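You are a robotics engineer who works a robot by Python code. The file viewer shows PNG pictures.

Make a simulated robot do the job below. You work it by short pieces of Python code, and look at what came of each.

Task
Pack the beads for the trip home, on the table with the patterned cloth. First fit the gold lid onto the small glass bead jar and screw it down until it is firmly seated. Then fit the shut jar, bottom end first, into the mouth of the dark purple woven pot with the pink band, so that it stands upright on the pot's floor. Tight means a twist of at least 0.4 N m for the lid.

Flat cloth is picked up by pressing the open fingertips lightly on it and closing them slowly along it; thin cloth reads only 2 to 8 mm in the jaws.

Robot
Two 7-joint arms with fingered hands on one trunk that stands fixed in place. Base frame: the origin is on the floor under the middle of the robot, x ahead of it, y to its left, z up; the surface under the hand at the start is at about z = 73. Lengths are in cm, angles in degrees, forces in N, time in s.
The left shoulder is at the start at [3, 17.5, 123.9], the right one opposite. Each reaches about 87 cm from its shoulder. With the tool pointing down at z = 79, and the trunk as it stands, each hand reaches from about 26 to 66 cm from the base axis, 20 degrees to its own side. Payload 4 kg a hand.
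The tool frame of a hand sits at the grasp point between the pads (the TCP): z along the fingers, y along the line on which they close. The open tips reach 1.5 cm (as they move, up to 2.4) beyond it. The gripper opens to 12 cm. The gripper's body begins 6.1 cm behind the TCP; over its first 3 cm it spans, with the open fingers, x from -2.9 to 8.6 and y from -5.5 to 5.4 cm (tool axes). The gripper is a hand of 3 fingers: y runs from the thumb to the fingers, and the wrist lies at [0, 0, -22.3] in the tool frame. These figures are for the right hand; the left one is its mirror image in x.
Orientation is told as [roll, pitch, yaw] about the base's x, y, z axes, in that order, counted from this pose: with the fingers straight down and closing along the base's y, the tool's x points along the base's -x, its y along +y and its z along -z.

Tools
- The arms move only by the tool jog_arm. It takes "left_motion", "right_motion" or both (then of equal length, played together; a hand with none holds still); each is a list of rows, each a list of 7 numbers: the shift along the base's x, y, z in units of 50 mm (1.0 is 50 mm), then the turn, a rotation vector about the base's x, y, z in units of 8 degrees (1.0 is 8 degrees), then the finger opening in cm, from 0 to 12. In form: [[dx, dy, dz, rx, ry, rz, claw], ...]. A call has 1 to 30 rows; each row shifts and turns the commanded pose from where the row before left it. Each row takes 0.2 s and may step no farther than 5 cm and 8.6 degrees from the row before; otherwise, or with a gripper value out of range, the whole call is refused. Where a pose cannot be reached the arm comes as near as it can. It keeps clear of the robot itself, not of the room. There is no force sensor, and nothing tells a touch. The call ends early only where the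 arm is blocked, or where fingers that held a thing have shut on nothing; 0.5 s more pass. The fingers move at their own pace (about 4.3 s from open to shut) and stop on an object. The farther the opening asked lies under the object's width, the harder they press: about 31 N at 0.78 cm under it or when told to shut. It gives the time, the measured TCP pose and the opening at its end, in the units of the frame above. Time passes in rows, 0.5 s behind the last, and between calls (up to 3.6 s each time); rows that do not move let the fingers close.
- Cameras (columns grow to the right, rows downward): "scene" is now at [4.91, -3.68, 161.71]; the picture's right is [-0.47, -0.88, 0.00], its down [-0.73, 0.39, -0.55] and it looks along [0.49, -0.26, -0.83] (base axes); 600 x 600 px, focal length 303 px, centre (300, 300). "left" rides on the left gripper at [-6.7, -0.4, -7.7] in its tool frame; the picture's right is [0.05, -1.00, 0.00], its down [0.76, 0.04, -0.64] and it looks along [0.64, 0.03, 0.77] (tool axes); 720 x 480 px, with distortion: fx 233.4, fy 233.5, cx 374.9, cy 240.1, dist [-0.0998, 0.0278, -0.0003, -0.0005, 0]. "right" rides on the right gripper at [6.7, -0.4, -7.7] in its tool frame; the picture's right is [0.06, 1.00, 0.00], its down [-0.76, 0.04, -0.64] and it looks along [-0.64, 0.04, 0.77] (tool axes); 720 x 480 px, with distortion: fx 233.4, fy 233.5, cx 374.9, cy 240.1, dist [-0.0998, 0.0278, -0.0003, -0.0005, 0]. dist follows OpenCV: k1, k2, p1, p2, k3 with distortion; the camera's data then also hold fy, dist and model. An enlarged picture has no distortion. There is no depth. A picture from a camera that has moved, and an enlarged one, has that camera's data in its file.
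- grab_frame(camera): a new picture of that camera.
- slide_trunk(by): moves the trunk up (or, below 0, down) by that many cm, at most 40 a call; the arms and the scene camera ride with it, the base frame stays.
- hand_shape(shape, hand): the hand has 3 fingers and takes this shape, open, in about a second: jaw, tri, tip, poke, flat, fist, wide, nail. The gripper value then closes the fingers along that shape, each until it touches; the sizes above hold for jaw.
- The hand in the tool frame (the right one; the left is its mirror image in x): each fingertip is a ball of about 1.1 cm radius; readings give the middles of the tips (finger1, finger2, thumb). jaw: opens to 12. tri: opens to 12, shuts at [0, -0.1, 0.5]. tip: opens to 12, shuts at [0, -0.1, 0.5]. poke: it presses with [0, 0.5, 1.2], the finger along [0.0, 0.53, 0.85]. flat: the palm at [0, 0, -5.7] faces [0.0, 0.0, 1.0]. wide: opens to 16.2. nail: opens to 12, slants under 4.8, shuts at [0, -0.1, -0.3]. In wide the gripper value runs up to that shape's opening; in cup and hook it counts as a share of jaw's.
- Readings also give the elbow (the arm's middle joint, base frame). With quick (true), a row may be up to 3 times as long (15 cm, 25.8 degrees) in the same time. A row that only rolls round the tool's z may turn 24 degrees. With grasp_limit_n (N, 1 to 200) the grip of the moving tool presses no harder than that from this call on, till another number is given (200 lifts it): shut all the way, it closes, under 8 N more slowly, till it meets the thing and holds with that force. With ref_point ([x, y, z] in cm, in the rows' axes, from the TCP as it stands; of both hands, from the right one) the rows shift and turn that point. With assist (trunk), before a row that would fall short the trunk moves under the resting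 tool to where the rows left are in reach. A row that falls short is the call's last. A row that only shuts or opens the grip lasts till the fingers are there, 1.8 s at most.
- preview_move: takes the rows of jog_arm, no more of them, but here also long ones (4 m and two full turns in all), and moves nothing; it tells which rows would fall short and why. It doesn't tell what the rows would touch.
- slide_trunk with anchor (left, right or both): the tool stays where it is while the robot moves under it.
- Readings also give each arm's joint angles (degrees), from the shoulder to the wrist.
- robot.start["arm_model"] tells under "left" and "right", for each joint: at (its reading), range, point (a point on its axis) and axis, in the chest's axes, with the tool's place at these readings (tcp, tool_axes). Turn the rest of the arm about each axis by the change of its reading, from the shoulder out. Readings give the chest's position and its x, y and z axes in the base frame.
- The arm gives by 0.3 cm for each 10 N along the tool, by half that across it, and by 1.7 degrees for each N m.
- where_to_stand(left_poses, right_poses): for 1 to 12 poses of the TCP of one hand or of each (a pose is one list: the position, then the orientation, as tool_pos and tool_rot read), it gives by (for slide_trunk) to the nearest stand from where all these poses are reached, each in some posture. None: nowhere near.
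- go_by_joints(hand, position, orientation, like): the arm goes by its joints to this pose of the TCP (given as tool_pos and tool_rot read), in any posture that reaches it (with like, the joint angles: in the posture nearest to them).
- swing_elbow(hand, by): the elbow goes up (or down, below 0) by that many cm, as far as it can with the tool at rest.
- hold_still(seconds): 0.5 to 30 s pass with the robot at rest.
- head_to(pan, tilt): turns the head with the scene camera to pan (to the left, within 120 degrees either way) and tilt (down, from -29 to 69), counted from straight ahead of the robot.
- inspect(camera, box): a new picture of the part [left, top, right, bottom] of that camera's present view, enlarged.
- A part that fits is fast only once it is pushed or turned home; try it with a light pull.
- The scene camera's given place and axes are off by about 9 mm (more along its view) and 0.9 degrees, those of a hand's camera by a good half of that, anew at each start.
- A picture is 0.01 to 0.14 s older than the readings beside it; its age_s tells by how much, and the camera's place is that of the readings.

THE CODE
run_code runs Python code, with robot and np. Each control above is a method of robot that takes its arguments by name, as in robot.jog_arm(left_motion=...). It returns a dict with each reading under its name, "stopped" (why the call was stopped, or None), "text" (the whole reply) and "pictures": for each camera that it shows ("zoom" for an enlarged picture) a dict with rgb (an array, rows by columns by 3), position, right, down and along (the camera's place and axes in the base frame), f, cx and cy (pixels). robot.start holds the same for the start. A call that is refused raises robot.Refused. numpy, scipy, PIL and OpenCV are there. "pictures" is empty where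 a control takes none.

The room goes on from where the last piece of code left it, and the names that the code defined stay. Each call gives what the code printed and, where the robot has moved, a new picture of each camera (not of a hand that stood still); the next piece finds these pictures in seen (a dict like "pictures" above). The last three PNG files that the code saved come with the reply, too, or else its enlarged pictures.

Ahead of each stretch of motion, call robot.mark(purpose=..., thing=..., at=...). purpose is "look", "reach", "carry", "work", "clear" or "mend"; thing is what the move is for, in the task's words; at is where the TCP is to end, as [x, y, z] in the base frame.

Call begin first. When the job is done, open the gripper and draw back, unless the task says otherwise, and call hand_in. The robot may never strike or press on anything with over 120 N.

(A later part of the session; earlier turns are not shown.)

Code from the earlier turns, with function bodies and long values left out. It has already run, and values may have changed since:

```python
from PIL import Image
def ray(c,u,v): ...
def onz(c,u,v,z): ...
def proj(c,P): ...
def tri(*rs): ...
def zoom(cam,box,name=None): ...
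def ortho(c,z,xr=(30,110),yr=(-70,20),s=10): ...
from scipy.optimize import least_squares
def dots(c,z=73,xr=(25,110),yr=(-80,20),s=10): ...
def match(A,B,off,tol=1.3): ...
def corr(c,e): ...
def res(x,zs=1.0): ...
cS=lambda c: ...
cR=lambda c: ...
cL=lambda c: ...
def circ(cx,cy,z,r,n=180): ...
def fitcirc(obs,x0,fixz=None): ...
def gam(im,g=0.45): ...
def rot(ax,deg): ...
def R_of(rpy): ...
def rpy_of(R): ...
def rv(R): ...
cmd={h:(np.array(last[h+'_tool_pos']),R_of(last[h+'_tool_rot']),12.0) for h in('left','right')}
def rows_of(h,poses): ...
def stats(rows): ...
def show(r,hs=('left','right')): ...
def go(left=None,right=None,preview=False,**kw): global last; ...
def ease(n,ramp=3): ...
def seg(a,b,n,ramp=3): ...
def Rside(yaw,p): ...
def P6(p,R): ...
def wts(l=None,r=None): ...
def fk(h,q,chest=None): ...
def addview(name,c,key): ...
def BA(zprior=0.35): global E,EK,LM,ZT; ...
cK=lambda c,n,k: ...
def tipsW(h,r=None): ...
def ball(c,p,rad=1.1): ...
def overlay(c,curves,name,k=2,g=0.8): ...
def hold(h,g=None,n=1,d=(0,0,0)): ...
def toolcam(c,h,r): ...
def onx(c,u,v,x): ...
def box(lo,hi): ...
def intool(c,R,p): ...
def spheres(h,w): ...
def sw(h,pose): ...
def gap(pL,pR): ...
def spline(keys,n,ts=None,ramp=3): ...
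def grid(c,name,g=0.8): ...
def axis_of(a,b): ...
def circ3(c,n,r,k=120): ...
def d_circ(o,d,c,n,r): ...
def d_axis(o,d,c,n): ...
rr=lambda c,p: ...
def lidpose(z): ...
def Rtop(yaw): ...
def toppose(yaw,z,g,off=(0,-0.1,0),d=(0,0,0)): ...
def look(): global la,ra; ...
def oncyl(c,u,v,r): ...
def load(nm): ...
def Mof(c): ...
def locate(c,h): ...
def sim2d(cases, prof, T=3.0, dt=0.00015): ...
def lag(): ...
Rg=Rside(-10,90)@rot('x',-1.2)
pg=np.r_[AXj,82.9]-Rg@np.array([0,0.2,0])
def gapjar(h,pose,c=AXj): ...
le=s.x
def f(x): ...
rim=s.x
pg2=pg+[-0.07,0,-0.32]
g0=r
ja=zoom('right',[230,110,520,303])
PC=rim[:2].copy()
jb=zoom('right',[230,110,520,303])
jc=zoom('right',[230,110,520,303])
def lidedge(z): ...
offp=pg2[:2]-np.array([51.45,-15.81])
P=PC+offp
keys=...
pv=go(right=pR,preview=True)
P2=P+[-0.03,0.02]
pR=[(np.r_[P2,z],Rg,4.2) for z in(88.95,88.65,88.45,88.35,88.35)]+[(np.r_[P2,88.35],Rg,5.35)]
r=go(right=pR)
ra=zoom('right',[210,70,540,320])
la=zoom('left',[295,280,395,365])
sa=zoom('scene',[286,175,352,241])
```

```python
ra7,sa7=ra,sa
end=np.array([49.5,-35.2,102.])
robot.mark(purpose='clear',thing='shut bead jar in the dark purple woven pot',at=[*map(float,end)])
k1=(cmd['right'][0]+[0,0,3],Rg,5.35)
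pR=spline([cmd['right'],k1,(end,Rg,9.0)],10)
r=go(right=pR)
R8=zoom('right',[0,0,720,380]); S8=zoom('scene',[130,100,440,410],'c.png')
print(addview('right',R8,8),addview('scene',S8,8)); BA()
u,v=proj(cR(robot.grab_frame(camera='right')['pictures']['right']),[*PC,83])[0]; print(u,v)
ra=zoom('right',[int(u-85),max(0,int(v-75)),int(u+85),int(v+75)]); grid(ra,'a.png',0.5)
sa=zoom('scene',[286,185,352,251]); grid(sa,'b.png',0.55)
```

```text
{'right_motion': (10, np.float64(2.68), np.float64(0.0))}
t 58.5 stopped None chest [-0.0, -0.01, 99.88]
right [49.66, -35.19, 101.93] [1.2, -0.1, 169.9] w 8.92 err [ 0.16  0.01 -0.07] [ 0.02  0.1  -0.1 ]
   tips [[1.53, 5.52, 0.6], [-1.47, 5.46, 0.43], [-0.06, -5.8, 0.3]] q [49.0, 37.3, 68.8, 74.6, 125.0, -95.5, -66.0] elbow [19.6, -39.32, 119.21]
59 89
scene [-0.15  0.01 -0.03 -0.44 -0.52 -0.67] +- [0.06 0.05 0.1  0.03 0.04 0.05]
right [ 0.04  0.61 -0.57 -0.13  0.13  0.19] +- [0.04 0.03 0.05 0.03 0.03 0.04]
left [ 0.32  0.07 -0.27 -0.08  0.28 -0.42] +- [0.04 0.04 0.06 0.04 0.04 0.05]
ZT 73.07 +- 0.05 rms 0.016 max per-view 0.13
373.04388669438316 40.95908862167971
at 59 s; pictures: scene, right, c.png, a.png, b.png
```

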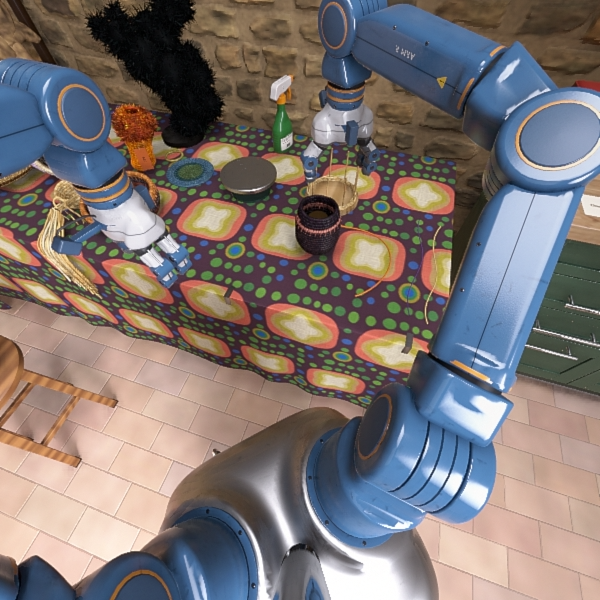

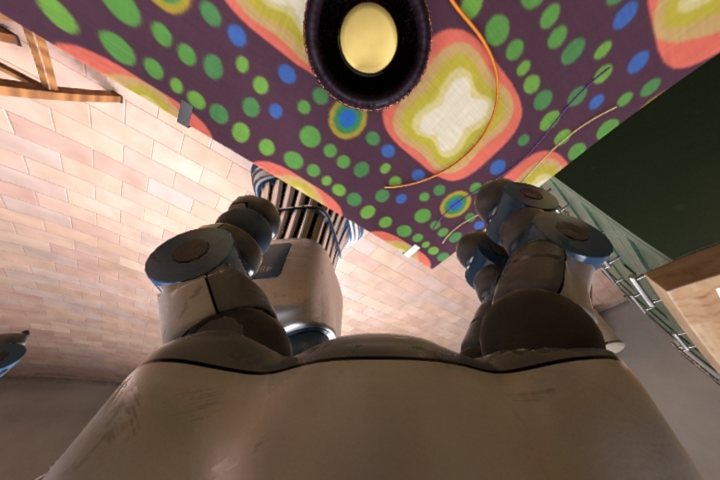

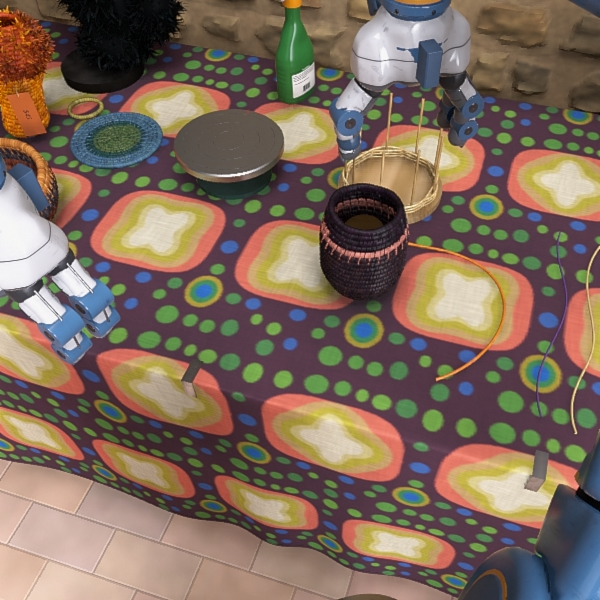

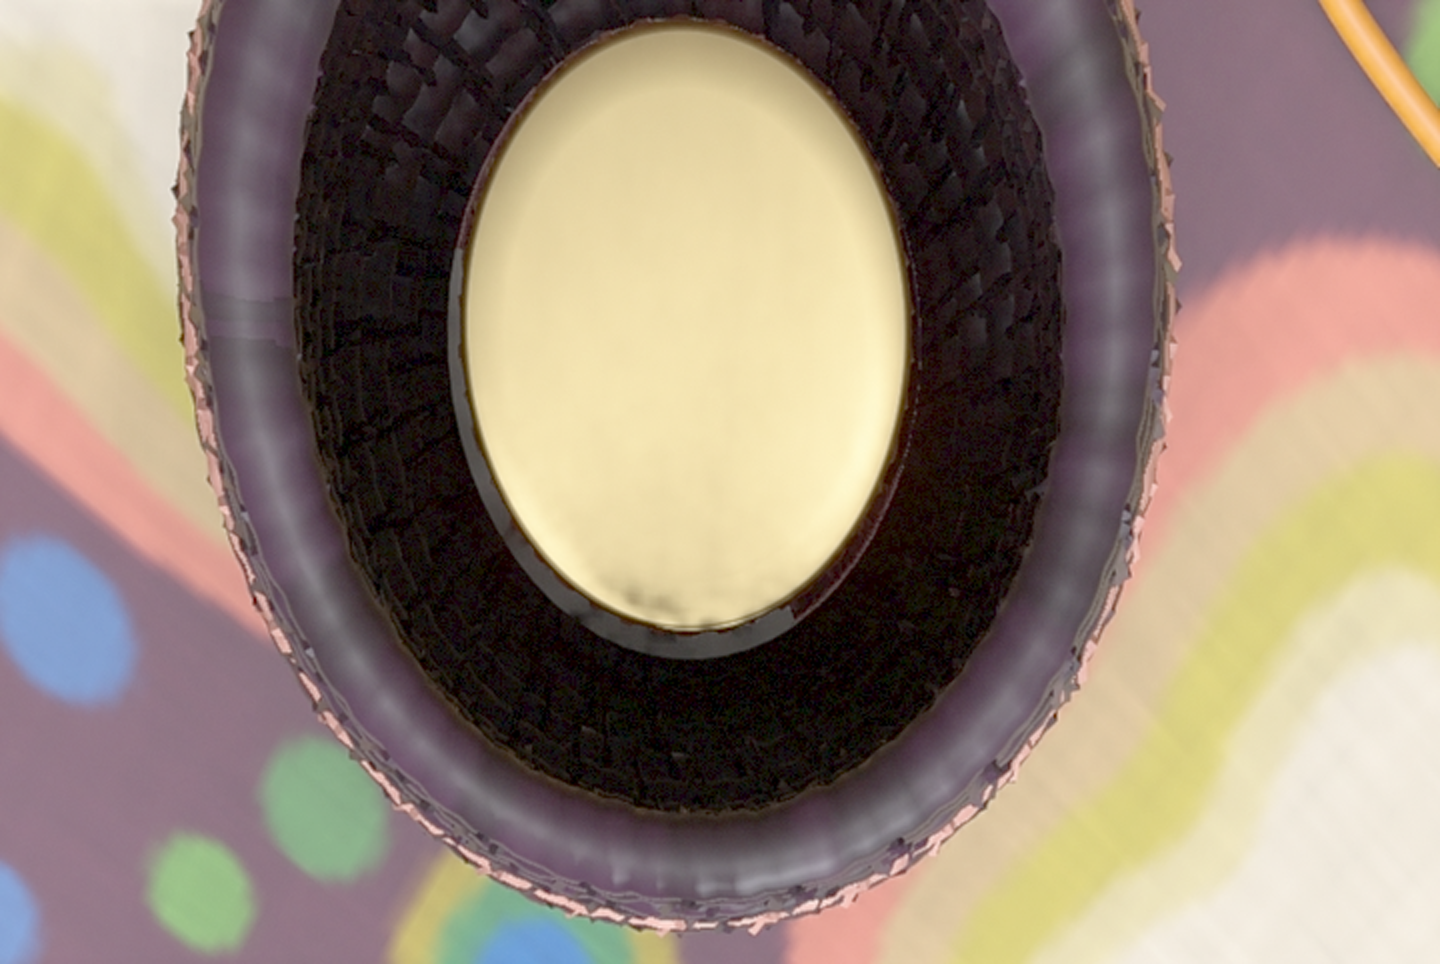

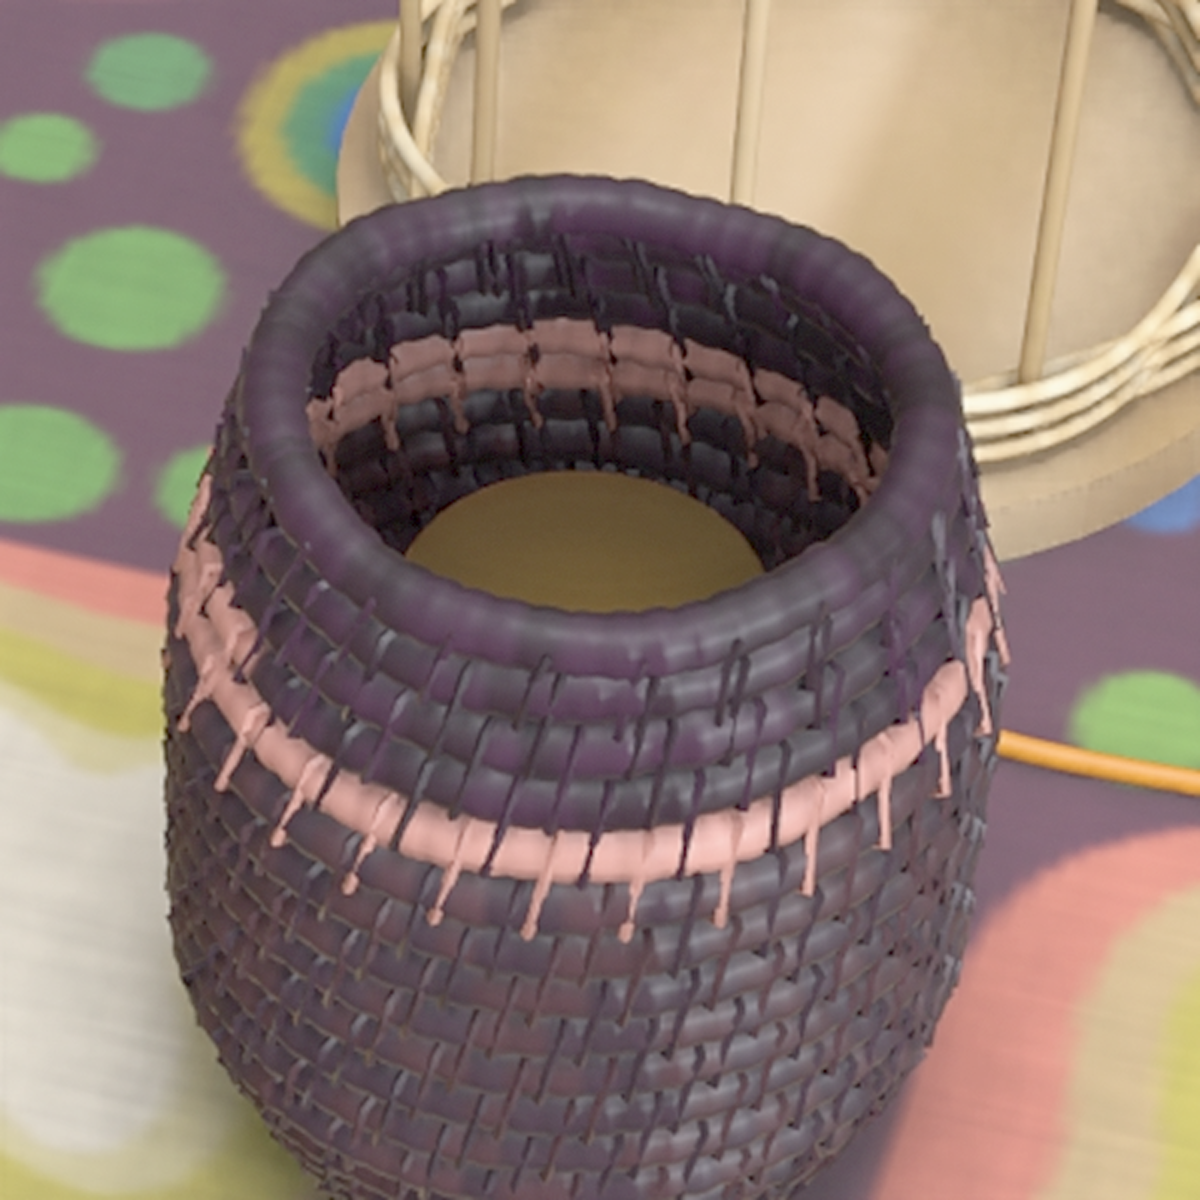

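```python
obs=[(cK(ra,'right',8),[(461,320),(913,330),(680,20),(695,633),(520,540),(850,545)]),
     (cK(ra7,'right',7),[(558,420),(861,418),(712,561),(605,520),(818,519)]),
     (cK(sa,'scene',8),[(575,471),(470,494),(690,494),(412,545),(757,555)])]
def f(x):
    n=axis_of(*x[3:5]); return [d_circ(*rr(c,p),x[:3],n,2.56)-0.15 for c,ps in obs for p in ps]
s=least_squares(f,[57,-36,83,0,0]); print('lid edge, tilt',s.x,np.std(s.fun),'jar bottom over cloth',s.x[2]-le[2])
c=cK(ra,'right',8)
s2=least_squares(lambda x:[d_circ(*rr(c,p),np.r_[x[:2],rim[2]],np.array([0,0,1.]),x[2]) for p in[(294,270),(1063,300),(710,815),(400,640),(990,640),(325,40),(1005,30)]],[57,-36,4]); print('pot mouth',s2.x)
```

```text
lid edge, tilt [ 57.11 -36.01  83.05   0.19   1.57] 0.07185130150196677 jar bottom over cloth 0.9759814052708009
pot mouth [ 56.88 -35.85   4.03]
at 59 s; pictures: none, as the robot has not moved
```

Request:
hand_in()

```text
Handed in.
```

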